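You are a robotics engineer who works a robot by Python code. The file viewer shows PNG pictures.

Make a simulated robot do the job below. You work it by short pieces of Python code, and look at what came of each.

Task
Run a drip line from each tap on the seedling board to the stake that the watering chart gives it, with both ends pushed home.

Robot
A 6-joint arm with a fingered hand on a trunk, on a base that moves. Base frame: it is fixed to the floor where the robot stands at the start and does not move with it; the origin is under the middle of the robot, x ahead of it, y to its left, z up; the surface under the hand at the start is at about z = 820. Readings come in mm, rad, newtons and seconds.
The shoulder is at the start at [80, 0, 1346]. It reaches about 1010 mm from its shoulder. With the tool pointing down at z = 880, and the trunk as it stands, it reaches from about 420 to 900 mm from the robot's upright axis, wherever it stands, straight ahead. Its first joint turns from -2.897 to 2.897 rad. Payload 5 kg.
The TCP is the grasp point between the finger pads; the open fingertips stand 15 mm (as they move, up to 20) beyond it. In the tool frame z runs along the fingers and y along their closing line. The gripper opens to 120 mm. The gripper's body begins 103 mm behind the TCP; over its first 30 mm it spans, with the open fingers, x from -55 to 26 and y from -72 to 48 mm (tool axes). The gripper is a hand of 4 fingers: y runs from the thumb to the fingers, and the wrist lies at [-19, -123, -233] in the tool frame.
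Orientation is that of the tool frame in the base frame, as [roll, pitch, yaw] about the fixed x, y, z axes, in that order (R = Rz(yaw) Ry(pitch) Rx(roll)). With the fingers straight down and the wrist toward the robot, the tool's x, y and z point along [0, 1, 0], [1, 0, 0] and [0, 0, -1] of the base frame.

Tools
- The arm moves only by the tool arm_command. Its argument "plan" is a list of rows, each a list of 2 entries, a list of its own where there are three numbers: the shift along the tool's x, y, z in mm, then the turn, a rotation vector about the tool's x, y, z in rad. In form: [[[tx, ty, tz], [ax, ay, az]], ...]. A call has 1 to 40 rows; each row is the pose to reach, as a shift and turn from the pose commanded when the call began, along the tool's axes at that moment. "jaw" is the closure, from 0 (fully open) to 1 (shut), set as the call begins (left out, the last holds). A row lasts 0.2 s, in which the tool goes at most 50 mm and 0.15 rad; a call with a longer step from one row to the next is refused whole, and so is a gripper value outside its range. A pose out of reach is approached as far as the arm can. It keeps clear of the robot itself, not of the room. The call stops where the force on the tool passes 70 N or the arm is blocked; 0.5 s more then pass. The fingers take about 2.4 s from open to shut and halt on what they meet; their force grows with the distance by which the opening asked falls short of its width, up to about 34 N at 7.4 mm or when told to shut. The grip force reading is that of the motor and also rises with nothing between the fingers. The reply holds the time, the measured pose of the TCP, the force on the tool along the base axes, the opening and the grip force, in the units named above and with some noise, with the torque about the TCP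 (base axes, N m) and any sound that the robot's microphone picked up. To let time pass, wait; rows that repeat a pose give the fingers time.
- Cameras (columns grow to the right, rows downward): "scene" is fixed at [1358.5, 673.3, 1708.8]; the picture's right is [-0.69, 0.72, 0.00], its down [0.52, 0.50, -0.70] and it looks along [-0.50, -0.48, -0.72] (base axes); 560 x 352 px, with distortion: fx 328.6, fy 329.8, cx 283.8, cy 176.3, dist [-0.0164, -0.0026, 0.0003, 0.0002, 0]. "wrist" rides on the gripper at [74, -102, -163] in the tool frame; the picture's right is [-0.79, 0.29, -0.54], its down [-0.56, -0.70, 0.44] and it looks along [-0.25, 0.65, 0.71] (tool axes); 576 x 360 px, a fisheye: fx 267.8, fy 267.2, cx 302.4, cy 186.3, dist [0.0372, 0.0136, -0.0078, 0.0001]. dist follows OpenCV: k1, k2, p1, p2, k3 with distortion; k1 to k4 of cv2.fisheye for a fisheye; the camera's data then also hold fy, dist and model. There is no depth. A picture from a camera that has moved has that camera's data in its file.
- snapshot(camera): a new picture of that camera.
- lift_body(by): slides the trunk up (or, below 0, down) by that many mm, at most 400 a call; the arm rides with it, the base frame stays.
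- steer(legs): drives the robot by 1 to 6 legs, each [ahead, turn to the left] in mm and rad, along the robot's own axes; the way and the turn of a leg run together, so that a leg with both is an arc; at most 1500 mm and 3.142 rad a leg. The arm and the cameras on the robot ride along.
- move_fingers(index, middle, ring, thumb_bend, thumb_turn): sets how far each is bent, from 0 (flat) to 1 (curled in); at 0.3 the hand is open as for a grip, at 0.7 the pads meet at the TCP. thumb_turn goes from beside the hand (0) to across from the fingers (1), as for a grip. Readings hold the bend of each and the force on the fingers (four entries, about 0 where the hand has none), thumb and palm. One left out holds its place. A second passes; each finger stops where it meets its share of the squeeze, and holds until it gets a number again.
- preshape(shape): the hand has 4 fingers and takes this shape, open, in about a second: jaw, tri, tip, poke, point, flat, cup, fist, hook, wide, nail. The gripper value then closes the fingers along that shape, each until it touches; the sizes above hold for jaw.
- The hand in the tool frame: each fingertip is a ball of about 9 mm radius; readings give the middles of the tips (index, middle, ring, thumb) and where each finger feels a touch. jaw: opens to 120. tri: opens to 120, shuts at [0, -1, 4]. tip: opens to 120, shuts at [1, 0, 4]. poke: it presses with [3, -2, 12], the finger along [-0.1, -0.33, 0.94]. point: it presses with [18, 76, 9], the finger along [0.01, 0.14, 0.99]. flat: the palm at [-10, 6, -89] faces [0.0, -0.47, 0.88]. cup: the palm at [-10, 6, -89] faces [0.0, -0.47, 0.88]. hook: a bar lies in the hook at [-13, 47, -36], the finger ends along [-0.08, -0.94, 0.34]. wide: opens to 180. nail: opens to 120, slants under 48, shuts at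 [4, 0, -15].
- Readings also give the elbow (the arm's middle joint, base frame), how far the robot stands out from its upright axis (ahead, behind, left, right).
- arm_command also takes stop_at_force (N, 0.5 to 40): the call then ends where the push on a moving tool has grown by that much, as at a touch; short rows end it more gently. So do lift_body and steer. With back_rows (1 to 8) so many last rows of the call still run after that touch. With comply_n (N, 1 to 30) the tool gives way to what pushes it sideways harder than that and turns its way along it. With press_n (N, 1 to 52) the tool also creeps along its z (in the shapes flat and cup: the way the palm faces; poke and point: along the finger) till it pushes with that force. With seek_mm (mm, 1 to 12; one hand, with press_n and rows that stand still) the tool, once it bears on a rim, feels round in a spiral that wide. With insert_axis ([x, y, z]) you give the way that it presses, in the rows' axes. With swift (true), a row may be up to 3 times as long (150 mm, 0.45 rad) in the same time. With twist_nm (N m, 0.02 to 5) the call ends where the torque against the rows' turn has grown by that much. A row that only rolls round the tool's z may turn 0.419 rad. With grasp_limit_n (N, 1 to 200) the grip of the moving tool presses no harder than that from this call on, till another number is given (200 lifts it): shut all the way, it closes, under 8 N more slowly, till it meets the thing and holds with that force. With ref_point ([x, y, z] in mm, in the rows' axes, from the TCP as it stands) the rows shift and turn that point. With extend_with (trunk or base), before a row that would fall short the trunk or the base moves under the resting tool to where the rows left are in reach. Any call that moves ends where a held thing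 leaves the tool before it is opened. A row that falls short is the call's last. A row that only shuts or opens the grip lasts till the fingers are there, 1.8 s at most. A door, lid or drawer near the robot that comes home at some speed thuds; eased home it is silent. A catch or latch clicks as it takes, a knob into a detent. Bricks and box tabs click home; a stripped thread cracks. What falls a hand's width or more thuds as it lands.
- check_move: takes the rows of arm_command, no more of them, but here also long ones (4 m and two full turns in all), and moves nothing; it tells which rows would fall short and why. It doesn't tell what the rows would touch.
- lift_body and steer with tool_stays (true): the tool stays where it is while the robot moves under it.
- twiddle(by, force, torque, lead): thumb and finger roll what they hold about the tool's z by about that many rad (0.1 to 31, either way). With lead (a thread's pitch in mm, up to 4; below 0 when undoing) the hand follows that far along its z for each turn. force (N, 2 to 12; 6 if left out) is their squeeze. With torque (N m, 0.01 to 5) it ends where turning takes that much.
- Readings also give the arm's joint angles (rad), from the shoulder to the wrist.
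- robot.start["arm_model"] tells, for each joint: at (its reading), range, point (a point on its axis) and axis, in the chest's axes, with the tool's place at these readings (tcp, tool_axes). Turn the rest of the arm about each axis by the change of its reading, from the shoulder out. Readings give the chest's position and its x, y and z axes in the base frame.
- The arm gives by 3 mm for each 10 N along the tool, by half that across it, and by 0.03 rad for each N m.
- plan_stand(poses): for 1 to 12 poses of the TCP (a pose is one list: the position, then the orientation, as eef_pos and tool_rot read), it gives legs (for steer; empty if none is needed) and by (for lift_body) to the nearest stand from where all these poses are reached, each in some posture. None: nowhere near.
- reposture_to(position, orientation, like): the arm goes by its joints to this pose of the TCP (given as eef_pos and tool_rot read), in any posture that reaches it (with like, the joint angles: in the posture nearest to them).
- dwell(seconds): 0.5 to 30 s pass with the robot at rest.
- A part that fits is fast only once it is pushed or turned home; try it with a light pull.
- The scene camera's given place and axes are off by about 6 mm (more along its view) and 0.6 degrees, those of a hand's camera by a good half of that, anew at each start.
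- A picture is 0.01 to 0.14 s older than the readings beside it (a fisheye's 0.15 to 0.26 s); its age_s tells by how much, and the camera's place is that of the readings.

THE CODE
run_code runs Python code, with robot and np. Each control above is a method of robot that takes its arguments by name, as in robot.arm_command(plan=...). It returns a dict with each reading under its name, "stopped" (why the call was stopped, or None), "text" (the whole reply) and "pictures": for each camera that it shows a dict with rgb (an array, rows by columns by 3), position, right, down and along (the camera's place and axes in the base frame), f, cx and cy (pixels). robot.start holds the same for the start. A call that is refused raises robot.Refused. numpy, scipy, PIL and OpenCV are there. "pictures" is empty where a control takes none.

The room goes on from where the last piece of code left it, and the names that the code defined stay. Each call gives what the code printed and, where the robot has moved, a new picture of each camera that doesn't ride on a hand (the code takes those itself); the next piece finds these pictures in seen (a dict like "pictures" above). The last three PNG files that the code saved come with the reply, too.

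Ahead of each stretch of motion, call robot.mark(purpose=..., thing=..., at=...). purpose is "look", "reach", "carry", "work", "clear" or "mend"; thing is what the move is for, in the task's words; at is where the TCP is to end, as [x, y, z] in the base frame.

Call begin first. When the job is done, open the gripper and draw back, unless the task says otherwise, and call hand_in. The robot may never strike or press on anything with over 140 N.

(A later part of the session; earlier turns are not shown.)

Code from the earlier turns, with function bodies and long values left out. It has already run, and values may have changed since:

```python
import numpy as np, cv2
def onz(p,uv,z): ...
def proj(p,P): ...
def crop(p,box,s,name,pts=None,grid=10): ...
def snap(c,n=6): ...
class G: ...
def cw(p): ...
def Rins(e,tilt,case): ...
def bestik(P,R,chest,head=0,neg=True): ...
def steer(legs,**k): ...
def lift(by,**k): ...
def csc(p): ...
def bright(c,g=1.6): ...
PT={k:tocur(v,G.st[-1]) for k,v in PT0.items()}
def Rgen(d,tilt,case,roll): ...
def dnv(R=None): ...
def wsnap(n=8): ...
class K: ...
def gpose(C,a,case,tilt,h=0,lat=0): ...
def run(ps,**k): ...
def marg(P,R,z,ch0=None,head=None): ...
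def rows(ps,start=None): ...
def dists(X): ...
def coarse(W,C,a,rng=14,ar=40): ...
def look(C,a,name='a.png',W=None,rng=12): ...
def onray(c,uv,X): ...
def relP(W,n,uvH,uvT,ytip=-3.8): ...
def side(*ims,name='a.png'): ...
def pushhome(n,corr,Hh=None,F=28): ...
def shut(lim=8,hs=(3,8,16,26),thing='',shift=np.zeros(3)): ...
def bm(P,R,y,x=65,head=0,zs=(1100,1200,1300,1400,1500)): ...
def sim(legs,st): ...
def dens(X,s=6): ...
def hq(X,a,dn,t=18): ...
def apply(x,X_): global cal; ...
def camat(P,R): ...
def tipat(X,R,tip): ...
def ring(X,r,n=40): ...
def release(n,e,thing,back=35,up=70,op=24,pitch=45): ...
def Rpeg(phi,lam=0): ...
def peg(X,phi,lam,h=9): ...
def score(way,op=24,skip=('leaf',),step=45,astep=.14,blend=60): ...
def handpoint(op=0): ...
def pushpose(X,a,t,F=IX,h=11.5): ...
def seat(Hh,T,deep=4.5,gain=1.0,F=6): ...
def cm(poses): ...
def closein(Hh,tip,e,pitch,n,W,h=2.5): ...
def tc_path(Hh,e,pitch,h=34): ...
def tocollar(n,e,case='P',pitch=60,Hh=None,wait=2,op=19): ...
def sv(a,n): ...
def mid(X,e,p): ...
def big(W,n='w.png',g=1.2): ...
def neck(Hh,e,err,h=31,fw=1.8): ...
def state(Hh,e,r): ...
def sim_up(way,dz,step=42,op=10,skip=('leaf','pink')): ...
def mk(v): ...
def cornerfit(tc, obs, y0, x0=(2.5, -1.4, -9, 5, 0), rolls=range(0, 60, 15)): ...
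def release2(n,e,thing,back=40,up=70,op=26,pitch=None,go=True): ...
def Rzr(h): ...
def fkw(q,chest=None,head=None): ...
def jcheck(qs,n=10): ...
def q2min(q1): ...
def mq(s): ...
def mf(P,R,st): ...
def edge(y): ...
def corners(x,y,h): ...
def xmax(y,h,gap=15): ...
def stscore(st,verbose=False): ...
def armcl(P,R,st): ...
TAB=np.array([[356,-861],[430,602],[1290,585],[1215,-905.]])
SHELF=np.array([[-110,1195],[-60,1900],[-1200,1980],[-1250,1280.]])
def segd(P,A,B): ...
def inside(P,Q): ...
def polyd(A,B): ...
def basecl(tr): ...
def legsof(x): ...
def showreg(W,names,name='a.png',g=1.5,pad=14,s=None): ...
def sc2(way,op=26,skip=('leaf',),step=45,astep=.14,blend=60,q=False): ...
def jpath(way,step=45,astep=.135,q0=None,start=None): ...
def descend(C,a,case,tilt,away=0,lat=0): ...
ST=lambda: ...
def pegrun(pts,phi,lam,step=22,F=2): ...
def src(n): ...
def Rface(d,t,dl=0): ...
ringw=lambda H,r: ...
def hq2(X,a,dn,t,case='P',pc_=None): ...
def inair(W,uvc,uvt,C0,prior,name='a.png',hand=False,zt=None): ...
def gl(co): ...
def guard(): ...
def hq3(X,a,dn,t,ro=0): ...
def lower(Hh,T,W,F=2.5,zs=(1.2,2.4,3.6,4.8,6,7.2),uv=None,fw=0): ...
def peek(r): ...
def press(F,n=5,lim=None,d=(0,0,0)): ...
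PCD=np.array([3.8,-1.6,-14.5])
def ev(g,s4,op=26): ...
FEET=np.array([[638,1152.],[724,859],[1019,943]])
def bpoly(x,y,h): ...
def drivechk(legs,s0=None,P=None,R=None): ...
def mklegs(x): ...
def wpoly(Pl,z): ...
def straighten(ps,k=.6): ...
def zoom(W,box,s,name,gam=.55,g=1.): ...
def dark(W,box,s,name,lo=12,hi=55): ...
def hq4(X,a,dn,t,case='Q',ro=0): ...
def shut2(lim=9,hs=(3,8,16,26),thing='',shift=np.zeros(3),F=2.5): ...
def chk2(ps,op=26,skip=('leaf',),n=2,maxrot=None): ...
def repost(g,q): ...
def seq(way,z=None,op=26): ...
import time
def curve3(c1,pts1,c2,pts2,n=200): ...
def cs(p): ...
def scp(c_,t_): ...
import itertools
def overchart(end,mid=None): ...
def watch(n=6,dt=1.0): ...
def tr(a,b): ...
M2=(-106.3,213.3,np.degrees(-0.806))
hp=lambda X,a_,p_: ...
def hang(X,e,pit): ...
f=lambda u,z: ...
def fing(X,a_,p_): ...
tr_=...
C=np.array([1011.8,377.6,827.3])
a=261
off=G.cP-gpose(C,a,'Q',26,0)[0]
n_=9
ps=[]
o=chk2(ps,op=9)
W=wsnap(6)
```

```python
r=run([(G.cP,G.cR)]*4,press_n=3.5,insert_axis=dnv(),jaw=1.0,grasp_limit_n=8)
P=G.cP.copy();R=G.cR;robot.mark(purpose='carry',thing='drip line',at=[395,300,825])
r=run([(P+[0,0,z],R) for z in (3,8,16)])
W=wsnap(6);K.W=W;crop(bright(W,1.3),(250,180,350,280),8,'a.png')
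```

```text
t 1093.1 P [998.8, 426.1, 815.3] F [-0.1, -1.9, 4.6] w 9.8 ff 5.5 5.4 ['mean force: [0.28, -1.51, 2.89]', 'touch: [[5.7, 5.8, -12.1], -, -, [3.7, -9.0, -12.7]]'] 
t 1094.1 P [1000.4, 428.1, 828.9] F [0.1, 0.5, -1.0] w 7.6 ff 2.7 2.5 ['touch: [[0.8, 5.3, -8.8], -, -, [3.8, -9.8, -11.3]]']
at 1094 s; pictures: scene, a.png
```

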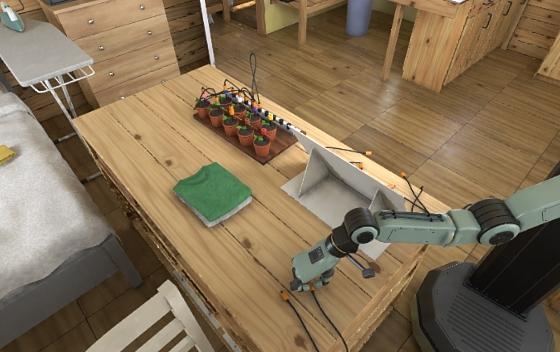

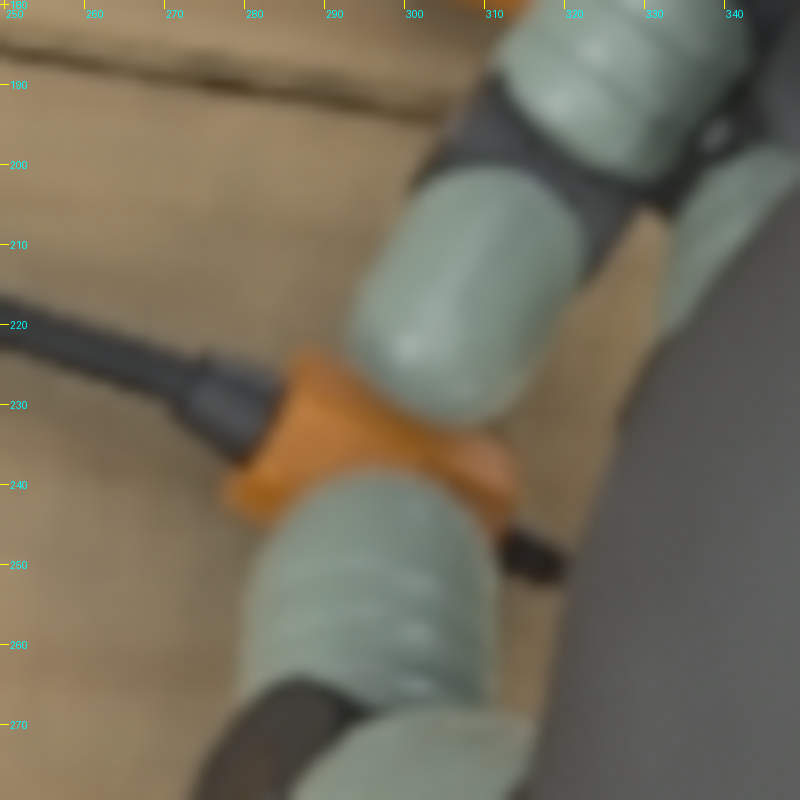

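```python
wA=[hq4((1005,432,900),240,-14,0),hq4((1020,455,1020),246,-44,0),hq4((1020,455,1180),250,-70,0),hq4((995,435,1330),250,-76,0)]
print(seq(wA));ps=jpath(wA,step=28,astep=.09);o=chk2(ps,op=8,maxrot=2.0);assert o
r=run(ps)
W=wsnap(3);big(W,'w.png')
```

```text
[(0.78, -1.2, -0.2, 57), (0.69, -1.3, -0.4, 157), (0.74, -1.3, -0.7, 206), (0.68, -1.3, -1.0, 207)]
turn 1.34 net 1.32 way 508 q7 -0.97..-0.20
rows 23 marg 0.67 maxdq 0.07 [(27.9, 'chart', 'arm', 0), (44.5, 'table', 'hand', 0)] ok
t 1099.1 P [993.4, 424.4, 1330.9] F [-0.4, 0.2, 0.5] w 6.9 ff 2.7 2.6 ['touch: [[1.7, 4.0, -9.0], -, -, [4.1, -9.2, -10.7]]']
at 1099 s; pictures: scene, w.png
```

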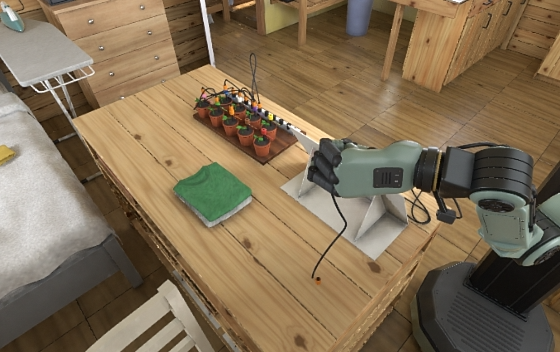

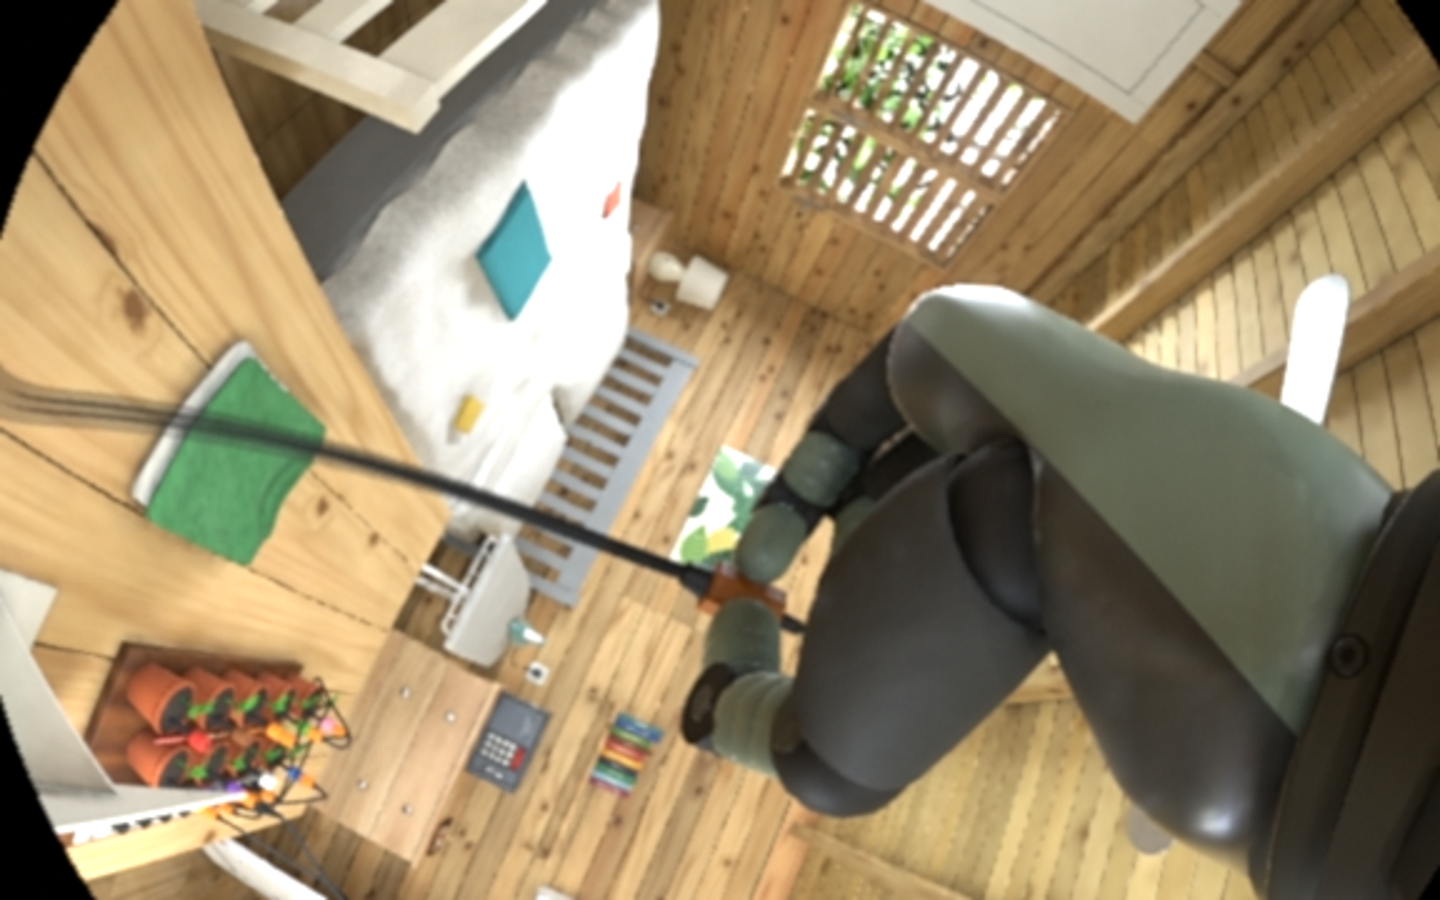

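```python
wA=[hq4((950,405,1470),248,-78,0),hq4((865,370,1578),242,-78,0),hq4((730,325,1600),230,-78,0),hq4((590,285,1585),210,-76,0),hq4((505,265,1450),194,-74,0),hq4((485,255,1320),188,-72,0)]
print(seq(wA));ps=jpath(wA,step=34,astep=.09);o=chk2(ps,op=8,maxrot=2.0);assert o
r=run(ps)
S=snap('scene',2);W=wsnap(3);crop(S,(310,30,470,230),5,'s.png');big(W,'w.png')
```

```text
[(0.61, -1.4, -1.1, 226), (0.51, -1.5, -1.2, 272), (0.46, -1.5, -1.2, 258), (0.42, -1.6, -1.1, 256), (0.39, -1.6, -1.0, 177), (0.4, -1.6, -0.8, 147)]
turn 1.12 net 1.08 way 894 q7 -1.23..-0.84
rows 29 marg 0.39 maxdq 0.06 [(99.0, 'table', 'hand', 0), (147.6, 'chart', 'arm', 28)] ok
t 1108.6 P [475.7, 254.8, 1320.4] F [-0.1, 0.1, -1.5] w 6.8 ff 3.0 3.0 ['touch: [[1.3, 4.3, -9.2], -, -, [3.7, -8.6, -11.1]]']
at 1109 s; pictures: scene, s.png, w.png
```

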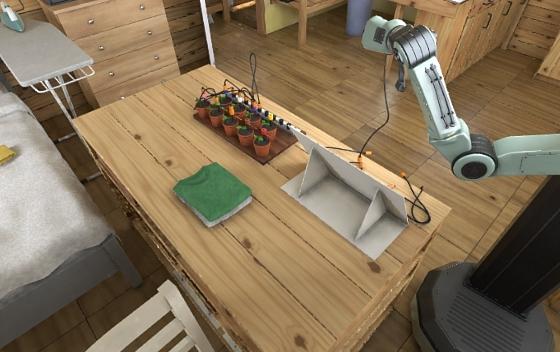

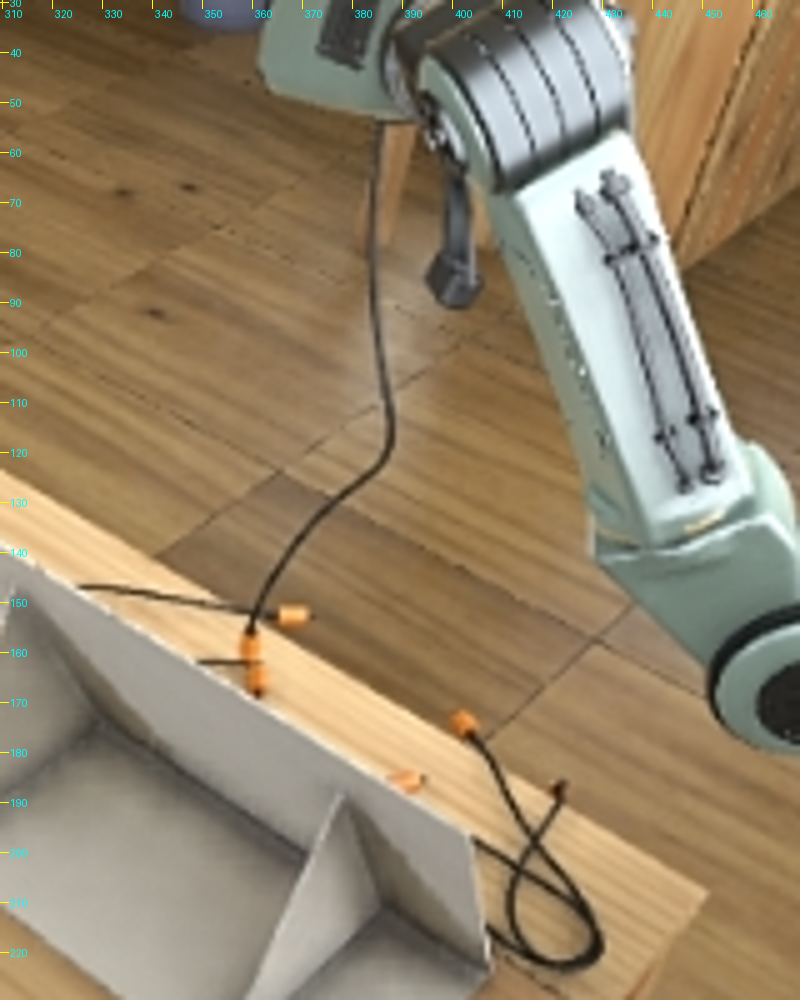

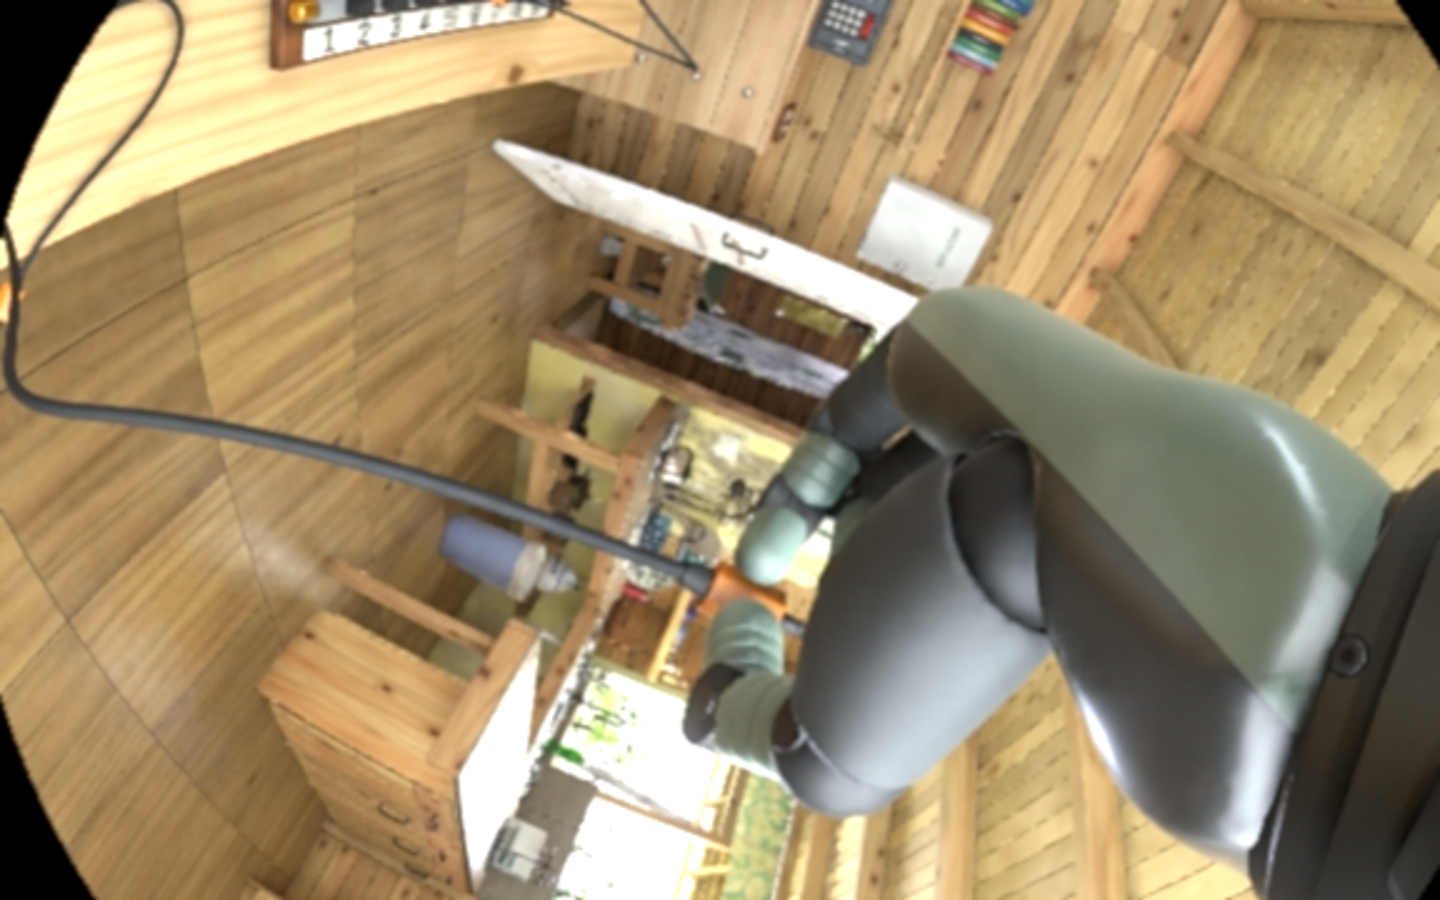

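```python
wB=[hq4((518,240,1280),188,-72,0),hq4((522,280,1175),188,-68,0),hq4((520,318,1075),191,-60,0),hq4((485,310,990),195,-45,0),hq4((438,300,910),200,-24,0),hq4((402,300,855),205,-7,0),hq4((393,300,838),205,0,0)]
print(seq(wB));ps=jpath(wB,step=26,astep=.09);o=chk2(ps,op=8,maxrot=2.0);assert o
r=run(ps)
S=snap('scene',3);W=wsnap(3);crop(S,(310,110,470,250),6,'s.png');big(W,'w.png')
```

```text
[(0.43, -1.6, -0.7, 133), (0.39, -1.6, -0.6, 83), (0.37, -1.6, -0.5, 48), (0.41, -1.6, -0.5, 76), (0.45, -1.5, -0.4, 141), (0.24, -1.5, -0.5, 159), (0.18, -1.5, -0.5, 164)]
turn 1.32 net 1.29 way 555 q7 -0.81..-0.42
rows 26 marg 0.18 maxdq 0.12 [(33.4, 'table', 'hand', 25), (47.0, 'chart', 'cam', 11)] ok
t 1114.7 P [393.3, 297.6, 826.4] F [1.1, 0.5, 0.1] w 6.8 ff 3.1 2.7 ['touch: [[2.3, 3.9, -9.4], -, -, [4.0, -9.2, -11.2]]']
at 1115 s; pictures: scene, s.png, w.png
```

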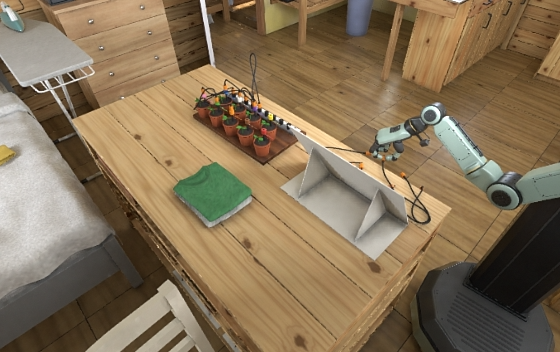

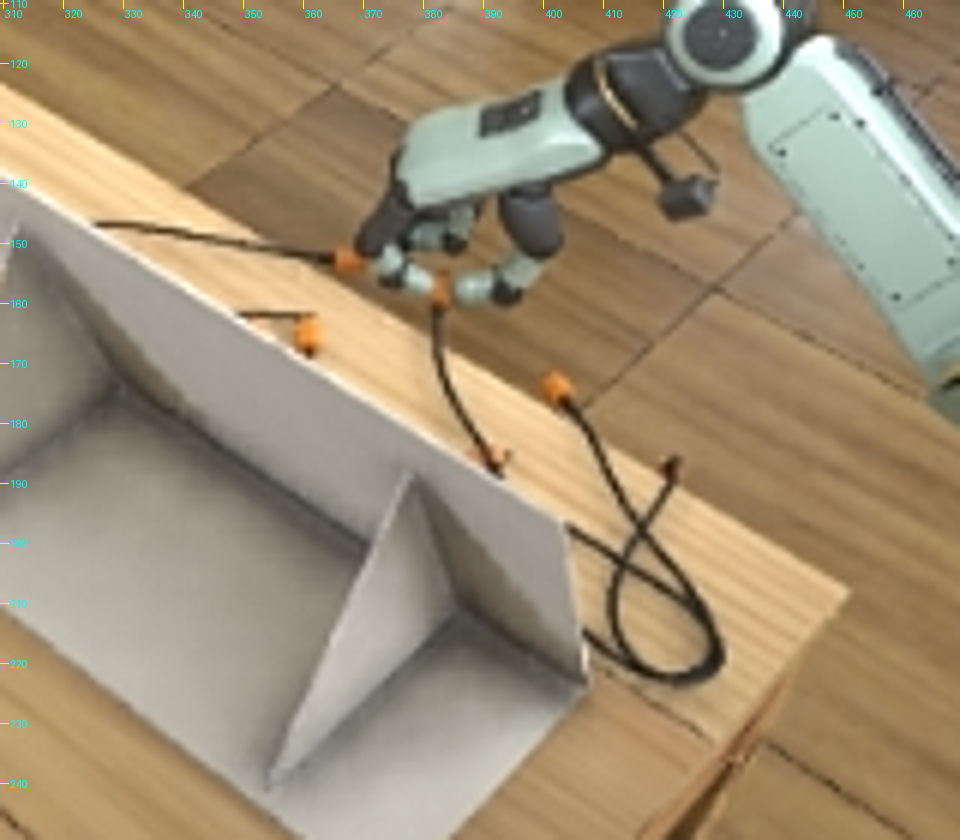

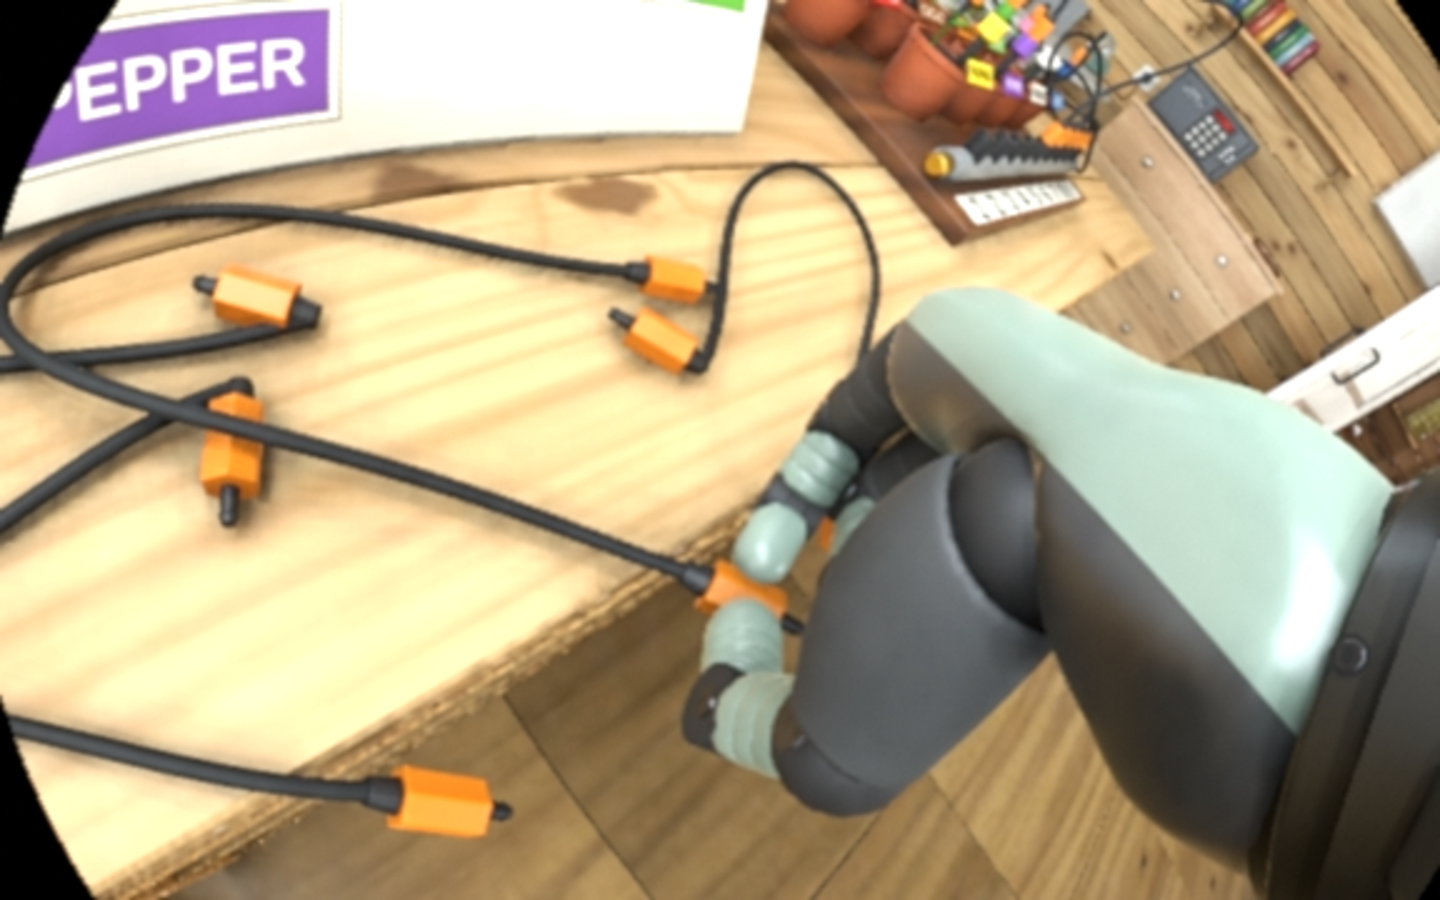

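```python
P=G.cP.copy();R=G.cR
r=run([(P+[-4,-2,-3],R),(P+[-7,-3,-6],R)])
P=G.cP.copy()
robot.mark(purpose='clear',thing='drip line',at=(P+[0,0,45]).round().tolist())
r=run([(P+[0,0,z],R) for z in (-1,-1,1,10,26,45)],jaw=1-28/120)
time.sleep(1.5)
W=wsnap(8);big(W,'w.png');S=snap('scene',8);crop(S,(310,110,470,250),6,'s.png')
```

```text
t 1115.5 P [385.8, 294.4, 819.3] F [0.3, 0.2, 0.1] w 6.9 ff 3.0 2.7 ['touch: [[2.1, 4.2, -9.6], -, -, [3.5, -9.3, -10.2]]'] 
t 1118.2 P [385.2, 294.5, 865.8] F [0.0, 0.6, 0.2] w 28.1 ff 0.1 0.0 []
at 1118 s; pictures: scene, w.png, s.png
```

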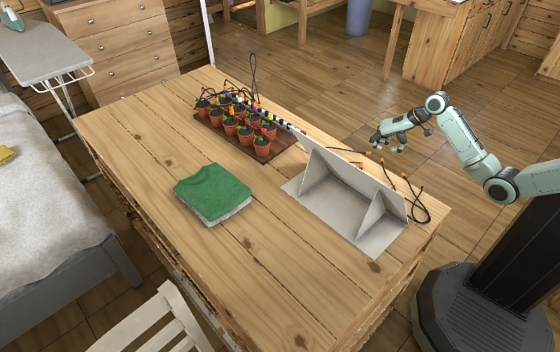

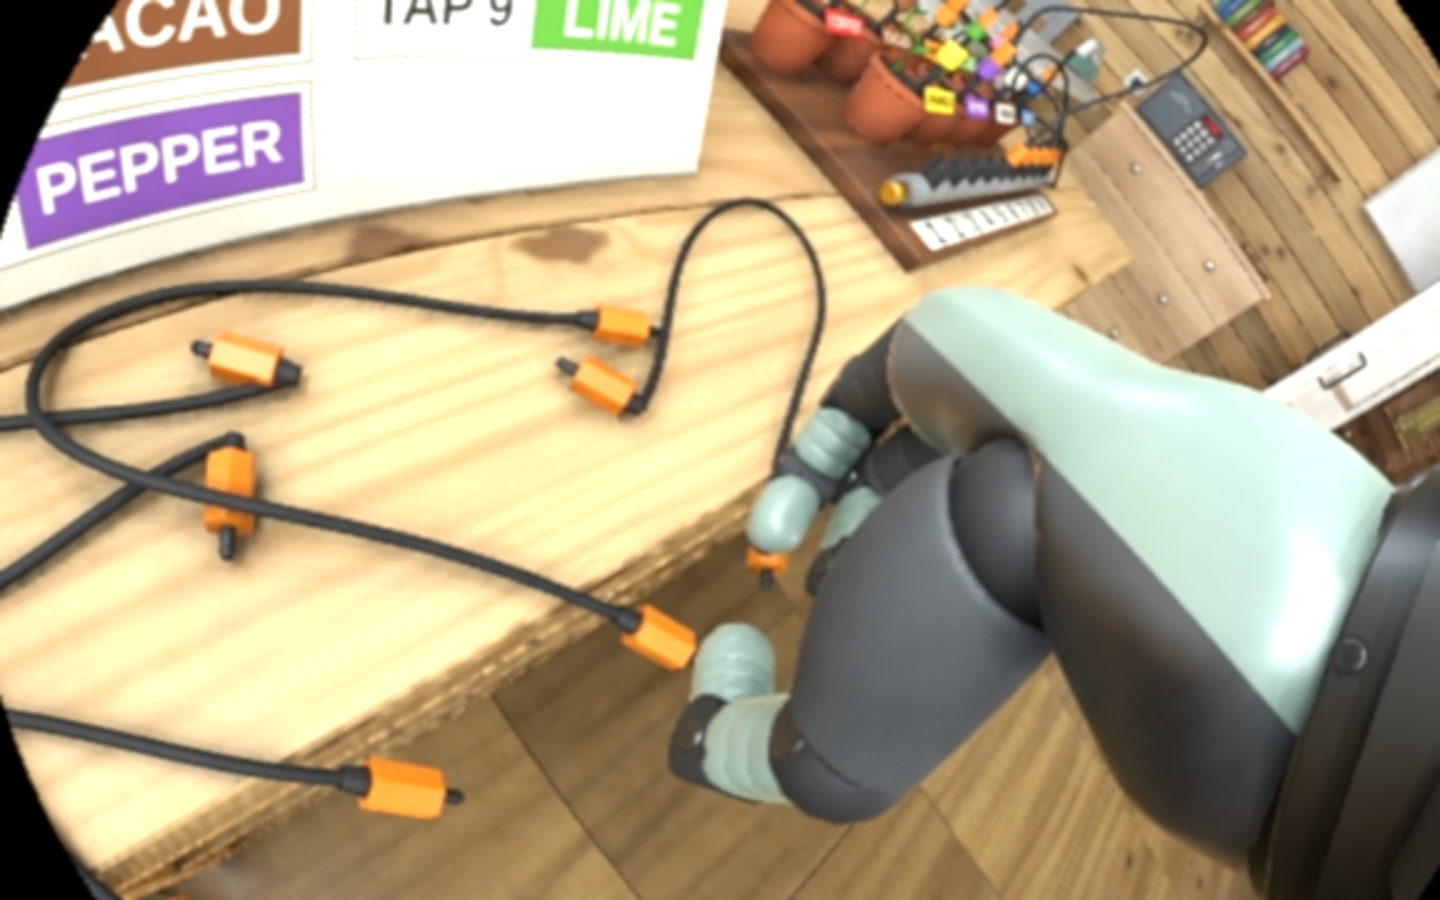

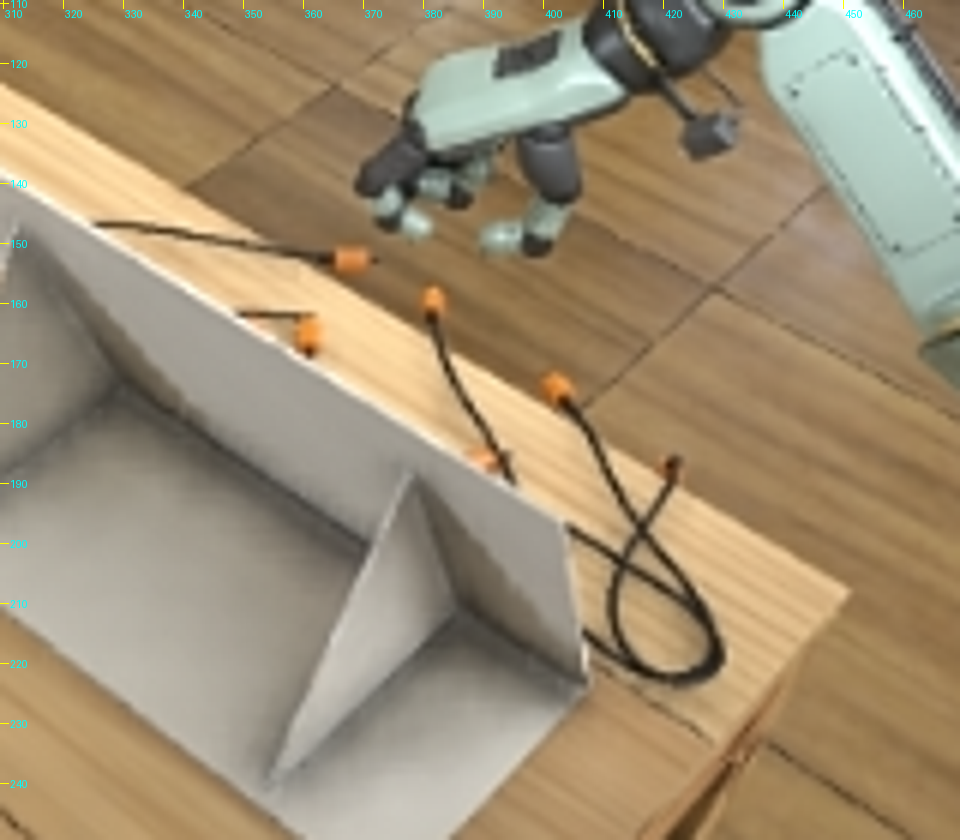

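```python
W=wsnap(14);S=snap('scene',14);cS=csc(S);c=cw(W)
EST={}
for n,uvs,uvc,uvt in (('F2',(381.7,159.6),(660,637),(700,660)),('H2',(402.1,174.1),(403,788),(463,797))):
    uvc=np.array(uvc)/2.5-.3;uvt=np.array(uvt)/2.5-.3
    X0=tr(uvs,uvc)[0];print(n,X0.round(1))
    Cc,Ff=inair(W,uvc,uvt,X0,lambda C_,F_:np.r_[(proj(cS,C_)-uvs)/.6],name=n+'.png',zt=X0[2]-5,hand=True)
    EST[n]=(Cc,Ff);print(Ff.round(2))
print(tr((367.9,152.6),np.array((767,553))/2.5-.3))
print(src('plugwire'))
```

```text
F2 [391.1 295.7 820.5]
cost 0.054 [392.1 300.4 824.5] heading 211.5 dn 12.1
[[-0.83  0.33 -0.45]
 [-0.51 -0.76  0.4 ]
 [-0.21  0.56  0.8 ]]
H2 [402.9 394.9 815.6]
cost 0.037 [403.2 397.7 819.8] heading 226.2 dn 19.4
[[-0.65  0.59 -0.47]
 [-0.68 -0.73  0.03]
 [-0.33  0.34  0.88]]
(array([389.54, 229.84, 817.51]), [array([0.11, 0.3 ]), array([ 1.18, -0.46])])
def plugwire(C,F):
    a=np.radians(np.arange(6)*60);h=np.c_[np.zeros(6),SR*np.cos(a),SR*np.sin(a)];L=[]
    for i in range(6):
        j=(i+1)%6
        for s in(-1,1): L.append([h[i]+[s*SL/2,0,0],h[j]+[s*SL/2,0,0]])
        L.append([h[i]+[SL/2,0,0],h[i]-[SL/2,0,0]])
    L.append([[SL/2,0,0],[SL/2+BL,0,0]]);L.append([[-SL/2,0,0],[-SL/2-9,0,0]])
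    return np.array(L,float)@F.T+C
at 1118 s; pictures: F2.png, H2.png
```

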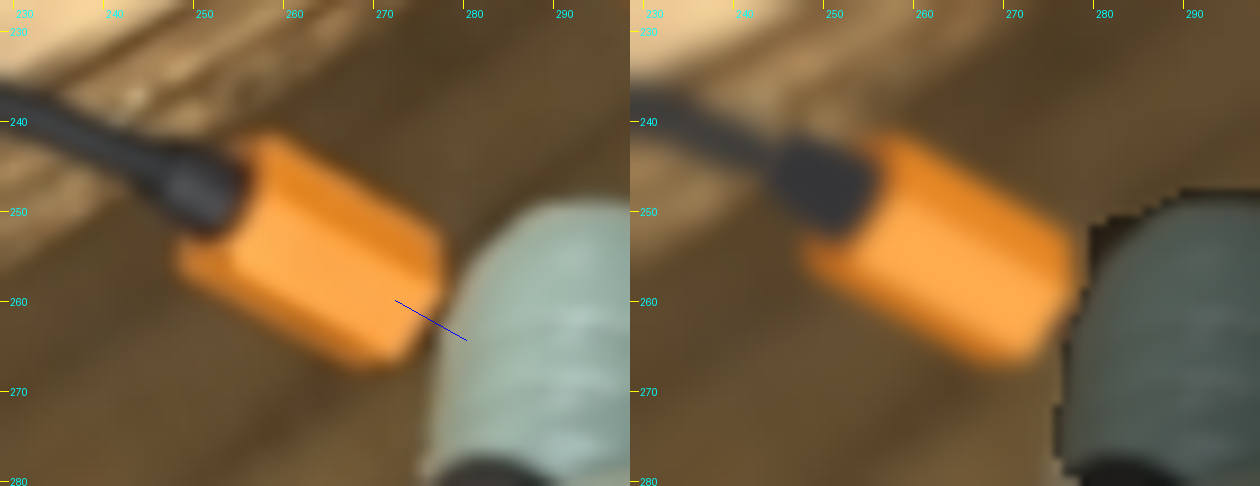

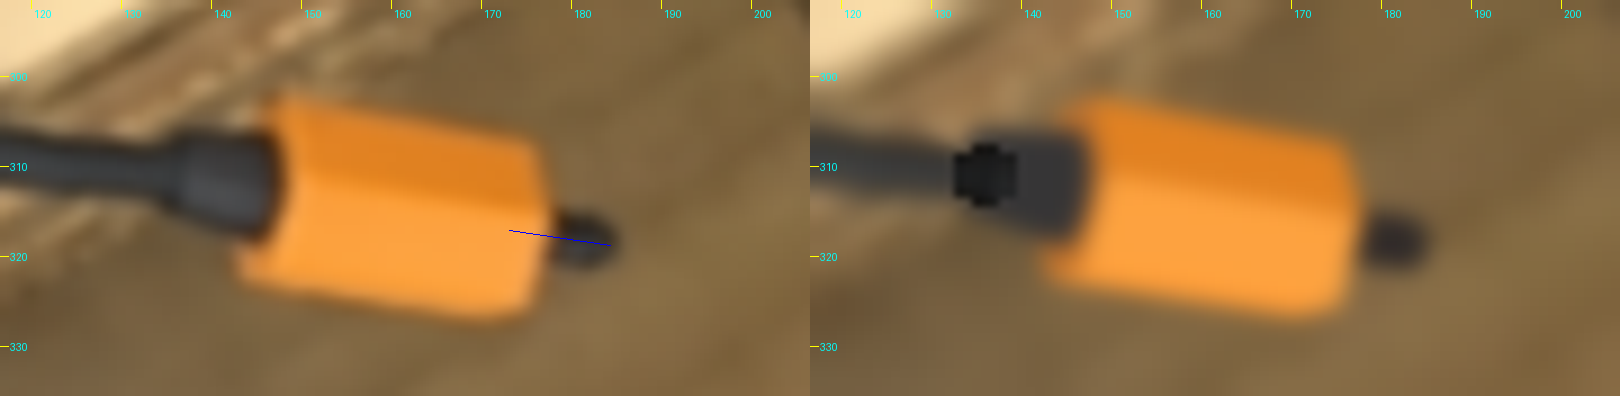

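```python
def rollfor(Ff,t=0):
    y0=Rgen(Ff[:,0],t,'P',0)[:,1];ph=np.degrees(np.arctan2(y0@Ff[:,2],y0@Ff[:,1]));return ((60-ph)%60)-30
def pickP(Cc,Ff,t,ro=None,back=0,up=0):
    R=Rgen(Ff[:,0],t,'P',rollfor(Ff) if ro is None else ro);return (Cc-R@PCD-back*R[:,2]+[0,0,up],R)
for n in EST: print(n,rollfor(EST[n][1]))
def ins(n,e,pit): R=Rins(e,pit,'P');return (PT[n]+[0,0,12]-R@PCD,R)
def allm(s4,t=18):
    o={}
    o['F']=ev(pickP(*EST['F2'],t),s4);o['H']=ev(pickP(*EST['H2'],t),s4);o['G']=ev(hq3((389,230,818),140,15,t,0),s4)
    o['I']=min(ev(hang((408,480,800),e_,t),s4) for e_ in(-15,10,35))
    for n in('t1','t4'): o[n]=ev(ins(n,-45,t),s4)
    for n in('white','brown','red','yellow'): o[n]=max(ev(ins(n,e_,t),s4) for e_ in(-50,-40,-30))
    return o
for z in (1283,1340,1400):
    print(z,{k:(v[0],int(v[1])) for k,v in allm(M2+(z,)).items()})
```

```text
F2 5.102522977666979
H2 -8.940645942725638
1283 {'F': (-0.22, 158), 'H': (-0.14, 111), 'G': (0.26, 130), 'I': (0.3, 174), 't1': (0.35, 7), 't4': (0.53, 4), 'white': (0.83, -8), 'brown': (0.83, 6), 'red': (0.76, 6), 'yellow': (0.64, 6)}
1340 {'F': (-0.1, 158), 'H': (-0.03, 111), 'G': (0.33, 130), 'I': (0.2, 157), 't1': (0.32, 7), 't4': (0.51, 4), 'white': (0.74, -8), 'brown': (0.78, 6), 'red': (0.73, 6), 'yellow': (0.6, 6)}
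1400 {'F': (0.04, 158), 'H': (0.12, 111), 'G': (0.3, 130), 'I': (-0.02, 157), 't1': (0.31, 7), 't4': (0.41, 4), 'white': (0.51, -8), 'brown': (0.77, 6), 'red': (0.68, 6), 'yellow': (0.53, 6)}
at 1118 s; pictures: none, as the robot has not moved
```

```python
def mg(g,s4):
    s=bestik(*g,np.array([s4[0],s4[1],s4[3]],float),np.radians(s4[2]));return -1 if s is None else float(mq(s))
def score(s4,t=13,full=False):
    o={}
    o['F']=mg(pickP(*EST['F2'],t),s4)
    if o['F']<.1 and not full: return o['F'],o
    o['H']=mg(pickP(*EST['H2'],t),s4);o['G']=mg(hq3((389,230,818),140,15,t,0),s4)
    o['I']=min(mg(hang((408,480,800),e_,t+8),s4) for e_ in(5,35))
    for n in('t1','t4'): o[n]=mg(ins(n,-45,t),s4)
    for n in('white','brown','red','yellow'): o[n]=max(mg(ins(n,e_,t),s4) for e_ in(-50,-35))
    o['e1']=mg(hang((378,-100,790),-10,t+8),s4);o['e2']=mg(hang((370,-250,790),-10,t+8),s4)
    return min(o.values()),o
t0=time.time();res=[]
for x,y,h_,z in itertools.product((-190,-130,-70),(0,80,160,220),(-45,-15),(1300,1380,1450)):
    sc,o=score((x,y,h_,z));res.append((round(sc,2),x,y,h_,z,{k:round(v,2) for k,v in o.items()}))
    if time.time()-t0>100: break
for r_ in sorted(res,key=lambda r_:-r_[0])[:8]: print(r_)
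print(len(res),time.time()-t0)
```

```text
(0.1, -70, 220, -15, 1450, {'F': 0.1})
(0.08, -130, 0, -15, 1300, {'F': 0.08})
(0.06, -190, 220, -15, 1380, {'F': 0.06})
(0.06, -70, 160, -45, 1380, {'F': 0.06})
(0.05, -130, 160, -15, 1380, {'F': 0.05})
(0.04, -190, 80, -15, 1300, {'F': 0.04})
(0.04, -130, 80, -45, 1300, {'F': 0.04})
(0.04, -130, 220, -45, 1380, {'F': 0.04})
72 0.5731461048126221
at 1118 s; pictures: none, as the robot has not moved
```

```python
for s3 in [M2,(-130,160,-35),(-160,120,-30),(-190,80,-30),(-150,40,-25)]:
    for z in (1283,1380,1460):
        print(np.round(s3),z,{k:round(v,2) for k,v in score(s3+(z,),full=True)[1].items()})
```

```text
[-106.  213.  -46.] 1283 {'F': -0.19, 'H': -0.11, 'G': 0.3, 'I': 0.31, 't1': 0.32, 't4': 0.51, 'white': 0.77, 'brown': 0.78, 'red': 0.71, 'yellow': 0.59, 'e1': 0.24, 'e2': 0.08}
[-106.  213.  -46.] 1380 {'F': 0.03, 'H': 0.08, 'G': 0.28, 'I': 0.15, 't1': 0.3, 't4': 0.3, 'white': 0.41, 'brown': 0.75, 'red': 0.65, 'yellow': 0.53, 'e1': -0.04, 'e2': -0.02}
[-106.  213.  -46.] 1460 {'F': 0.23, 'H': 0.31, 'G': 0.27, 'I': -0.11, 't1': 0.04, 't4': -0.13, 'white': 0.06, 'brown': -0.02, 'red': 0.67, 'yellow': 0.49, 'e1': 0.03, 'e2': -1}
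[-130  160  -35] 1283 {'F': -0.12, 'H': -0.03, 'G': 0.35, 'I': 0.42, 't1': 0.31, 't4': 0.47, 'white': 0.76, 'brown': 0.77, 'red': 0.71, 'yellow': 0.57, 'e1': 0.26, 'e2': 0.14}
[-130  160  -35] 1380 {'F': 0.09, 'H': 0.17, 'G': 0.3, 'I': 0.17, 't1': 0.28, 't4': 0.38, 'white': 0.53, 'brown': 0.73, 'red': 0.67, 'yellow': 0.51, 'e1': 0.0, 'e2': -0.11}
[-130  160  -35] 1460 {'F': 0.29, 'H': -1, 'G': 0.29, 'I': -0.09, 't1': 0.09, 't4': -0.1, 'white': 0.01, 'brown': 0.07, 'red': 0.68, 'yellow': 0.48, 'e1': -0.01, 'e2': -1}
[-160  120  -30] 1283 {'F': -0.05, 'H': 0.06, 'G': 0.4, 'I': 0.5, 't1': 0.34, 't4': 0.47, 'white': 0.76, 'brown': 0.82, 'red': 0.75, 'yellow': 0.59, 'e1': 0.24, 'e2': 0.18}
[-160  120  -30] 1380 {'F': 0.16, 'H': 0.31, 'G': 0.37, 'I': 0.14, 't1': 0.32, 't4': 0.45, 'white': 0.61, 'brown': 0.77, 'red': 0.71, 'yellow': 0.53, 'e1': 0.03, 'e2': -0.12}
[-160  120  -30] 1460 {'F': 0.38, 'H': -1, 'G': 0.36, 'I': -0.01, 't1': 0.13, 't4': -0.1, 'white': 0.02, 'brown': -0.01, 'red': 0.69, 'yellow': 0.52, 'e1': -0.04, 'e2': 0.16}
[-190   80  -30] 1283 {'F': 0.04, 'H': 0.22, 'G': 0.45, 'I': 0.48, 't1': 0.39, 't4': 0.49, 'white': 0.77, 'brown': 0.86, 'red': 0.81, 'yellow': 0.62, 'e1': 0.23, 'e2': 0.22}
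[-190   80  -30] 1380 {'F': 0.27, 'H': -1, 'G': 0.46, 'I': 0.08, 't1': 0.37, 't4': 0.47, 'white': 0.73, 'brown': 0.79, 'red': 0.79, 'yellow': 0.57, 'e1': 0.07, 'e2': -0.07}
[-190   80  -30] 1460 {'F': 0.32, 'H': -1, 'G': 0.46, 'I': -0.04, 't1': 0.19, 't4': -0.14, 'white': 0.01, 'brown': 0.06, 'red': 0.52, 'yellow': 0.58, 'e1': -0.06, 'e2': 0.15}
[-150   40  -25] 1283 {'F': 0.03, 'H': 0.18, 'G': 0.45, 'I': 0.57, 't1': 0.28, 't4': 0.36, 'white': 0.69, 'brown': 0.73, 'red': 0.7, 'yellow': 0.51, 'e1': 0.09, 'e2': 0.25}
[-150   40  -25] 1380 {'F': 0.25, 'H': -1, 'G': 0.39, 'I': 0.16, 't1': 0.25, 't4': 0.34, 'white': 0.59, 'brown': 0.69, 'red': 0.66, 'yellow': 0.45, 'e1': 0.07, 'e2': -0.03}
[-150   40  -25] 1460 {'F': 0.48, 'H': -1, 'G': 0.38, 'I': 0.11, 't1': 0.28, 't4': 0.03, 'white': 0.37, 'brown': 0.71, 'red': 0.69, 'yellow': 0.45, 'e1': -0.08, 'e2': 0.04}
at 1118 s; pictures: none, as the robot has not moved
```

```python
for n,u in dict(leg=(1152,241),cab=(1322,277),cab2=(1215,232),bin=(1070,107),leg2=(905,137),shelf=(1605,228),green=(800,103),pole=(637,195)).items(): print(n,onz(cS,np.array(u)/3-.33,0).round())
res=[]
for x,y,h_,z in itertools.product((-240,-210,-180),(30,70,110),(-40,-25,-10),(1260,1290,1320,1350)):
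    sc,o=score((x,y,h_,z),full=True);res.append((round(sc,2),x,y,h_,z,{k:round(v,2) for k,v in o.items()}))
for r_ in sorted(res,key=lambda r_:-r_[0])[:8]: print(r_)
print(TAB,SHELF,FEET)
```

```text
leg [-1575.  -667.     0.]
cab [-1752.  -138.     0.]
cab2 [-1779.  -539.     0.]
bin [-2319. -1504.     0.]
leg2 [-1623. -1826.    -0.]
shelf [-2758.   459.     0.]
green [-1575. -2374.     0.]
pole [ -587. -2233.     0.]
(0.13, -180, 30, -10, 1320, {'F': 0.13, 'H': 0.26, 'G': 0.46, 'I': 0.38, 't1': 0.32, 't4': 0.41, 'white': 0.68, 'brown': 0.77, 'red': 0.74, 'yellow': 0.54, 'e1': 0.16, 'e2': 0.14})
(0.11, -180, 70, -25, 1320, {'F': 0.11, 'H': 0.29, 'G': 0.46, 'I': 0.37, 't1': 0.34, 't4': 0.44, 'white': 0.71, 'brown': 0.81, 'red': 0.76, 'yellow': 0.56, 'e1': 0.2, 'e2': 0.12})
(0.1, -180, 30, -25, 1290, {'F': 0.1, 'H': 0.23, 'G': 0.5, 'I': 0.49, 't1': 0.35, 't4': 0.41, 'white': 0.73, 'brown': 0.79, 'red': 0.77, 'yellow': 0.57, 'e1': 0.14, 'e2': 0.25})
(0.1, -180, 110, -40, 1320, {'F': 0.1, 'H': 0.26, 'G': 0.53, 'I': 0.34, 't1': 0.38, 't4': 0.49, 'white': 0.77, 'brown': 0.84, 'red': 0.8, 'yellow': 0.6, 'e1': 0.24, 'e2': 0.1})
(0.09, -180, 70, -40, 1290, {'F': 0.09, 'H': 0.21, 'G': 0.49, 'I': 0.46, 't1': 0.38, 't4': 0.46, 'white': 0.73, 'brown': 0.83, 'red': 0.8, 'yellow': 0.6, 'e1': 0.19, 'e2': 0.23})
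(0.07, -180, 70, -10, 1320, {'F': 0.07, 'H': 0.21, 'G': 0.44, 'I': 0.37, 't1': 0.34, 't4': 0.45, 'white': 0.73, 'brown': 0.79, 'red': 0.75, 'yellow': 0.56, 'e1': 0.22, 'e2': 0.1})
(0.06, -180, 30, -10, 1290, {'F': 0.06, 'H': 0.23, 'G': 0.48, 'I': 0.5, 't1': 0.34, 't4': 0.42, 'white': 0.7, 'brown': 0.79, 'red': 0.76, 'yellow': 0.56, 'e1': 0.15, 'e2': 0.23})
(0.05, -210, 30, -10, 1260, {'F': 0.05, 'H': 0.18, 'G': 0.42, 'I': 0.54, 't1': 0.43, 't4': 0.5, 'white': 0.78, 'brown': 0.88, 'red': 0.85, 'yellow': 0.65, 'e1': 0.22, 'e2': 0.31})
[[ 356. -861.]
 [ 430.  602.]
 [1290.  585.]
 [1215. -905.]] [[ -110.  1195.]
 [  -60.  1900.]
 [-1200.  1980.]
 [-1250.  1280.]] [[ 638. 1152.]
 [ 724.  859.]
 [1019.  943.]]
at 1118 s; pictures: none, as the robot has not moved
```

```python
from scipy.optimize import least_squares
s0=G.r['robot x, y, heading'];goal=np.array([-183.5,61.5,np.radians(-25)])
def mk(v): return [[-215,0.2],[0,-1.95],[v[0],v[1]],[130,v[2]]]
sol=least_squares(lambda v:(sim(mk(v),s0)[-1]-goal)*[1,1,300],[800,-.5,1.7]);legs=[[round(a_,0),round(b_,3)] for a_,b_ in mk(sol.x)];print(legs)
trk=drivechk(legs,P=G.P+[0,0,44])
rel=Rzr(-s0[2])@(G.P-[s0[0],s0[1],0]);HP=np.array([Rzr(h_)@rel+[x,y,0] for x,y,h_ in trk]);print(HP[::3,:2].round().tolist());print(trk[::3].round(2).tolist())
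print(G.r['stands out'])
```

```text
[[-215, 0.2], [0, -1.95], [np.float64(802.0), np.float64(-0.574)], [130, np.float64(1.82)]]
end [-183.   62.] -25 base [18, 17, 97] hand (98.4, 'table', 'hand', [378.0, 295.0, 910.0]) [-427.0, -537.0, 910.0]
[[378.0, 295.0], [352.0, 294.0], [326.0, 291.0], [301.0, 287.0], [-72.0, 278.0], [-387.0, 476.0], [-541.0, 815.0], [-564.0, 856.0], [-609.0, 735.0], [-675.0, 623.0], [-797.0, 444.0], [-868.0, 64.0], [-732.0, -298.0], [-427.0, -537.0]]
[[289.16, 934.85, 0.09], [225.11, 927.32, 0.15], [161.63, 915.96, 0.21], [98.94, 900.82, 0.27], [98.94, 900.82, -0.32], [98.94, 900.82, -0.9], [98.94, 900.82, -1.49], [71.88, 742.79, -1.8], [-2.15, 514.14, -1.97], [-114.26, 301.55, -2.14], [-215.85, 161.12, -2.07], [-224.69, 123.58, -1.53], [-212.75, 86.9, -0.98], [-183.5, 61.76, -0.44]]
[296.0, 296.0, 338.0, 713.0]
at 1118 s; pictures: none, as the robot has not moved
```

```python
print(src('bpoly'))
for l1 in ([-160,.12],[-175,.2],[-170,0.3]):
  for t2 in (-1.95,-2.1):
    def mk(v): return [l1,[0,t2+.2-l1[1]],[v[0],v[1]],[130,v[2]]]
    sol=least_squares(lambda v:(sim(mk(v),s0)[-1]-goal)*[1,1,300],[800,-.5,1.7]);legs=[[float(round(a_,0)),float(round(b_,3))] for a_,b_ in mk(sol.x)];print(legs)
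    trk=sim(legs,s0);print('  table',[round(min(polyd(bpoly(*t),TAB) for t in trk[i*10:i*10+10])) for i in range(4)],'shelf',[round(min(polyd(bpoly(*t),SHELF) for t in trk[i*10:i*10+10])) for i in range(4)],'hand y',round(max((Rzr(h_)@rel+[x,y,0])[1] for x,y,h_ in trk)))
```

```text
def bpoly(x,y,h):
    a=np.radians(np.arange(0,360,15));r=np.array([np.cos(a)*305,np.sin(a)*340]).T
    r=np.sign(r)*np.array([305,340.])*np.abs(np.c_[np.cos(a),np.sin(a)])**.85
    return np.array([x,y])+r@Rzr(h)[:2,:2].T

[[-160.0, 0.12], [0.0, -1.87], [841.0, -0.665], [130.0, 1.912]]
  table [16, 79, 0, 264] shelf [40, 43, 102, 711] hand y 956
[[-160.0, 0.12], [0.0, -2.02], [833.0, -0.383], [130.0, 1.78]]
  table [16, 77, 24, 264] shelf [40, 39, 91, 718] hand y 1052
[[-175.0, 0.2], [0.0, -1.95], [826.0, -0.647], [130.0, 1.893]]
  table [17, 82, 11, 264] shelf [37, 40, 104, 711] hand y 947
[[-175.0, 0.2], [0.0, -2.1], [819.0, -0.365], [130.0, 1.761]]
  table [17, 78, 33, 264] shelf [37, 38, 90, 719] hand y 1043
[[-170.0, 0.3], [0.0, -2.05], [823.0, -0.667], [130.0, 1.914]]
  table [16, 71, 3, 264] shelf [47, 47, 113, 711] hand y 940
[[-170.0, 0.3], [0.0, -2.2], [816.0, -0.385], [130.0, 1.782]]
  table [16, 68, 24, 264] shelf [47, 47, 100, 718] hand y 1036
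at 1118 s; pictures: none, as the robot has not moved
```

```python
robot.mark(purpose='reach',thing='drip line',at=[392,300,850])
r=lift(44)
legs=[[-175.0,0.2],[0.0,-2.1],[819.0,-0.365],[130.0,1.761]]
trk=drivechk(legs)
r=steer(legs)
print(r['stopped'],np.round(G.q,2))
```

```text
t 1119.4 P [383.8, 296.4, 909.8] F [-0.1, -0.4, 0.4] w 28.1 ff 0.0 0.1 [] 
[313.4, 934.0, 1318.7]
end [-184.   62.] -25 base [17, 37, 93] hand (97.6, 'table', 'hand', [379.0, 297.0, 910.0]) [-429.0, -534.0, 910.0]
t 1136.2 P [-407.1, -543.4, 909.3] F [0.6, -0.2, -0.3] w 28.1 ff 0.0 0.0 [] 
[-173.8, 57.1, -0.418] [296.0, 296.0, 338.0, 712.0] [-171.8, 55.1, 1318.9]
None [ 1.78  0.53  0.    1.62  0.34 -1.58 -0.48]
at 1136 s; pictures: scene
```

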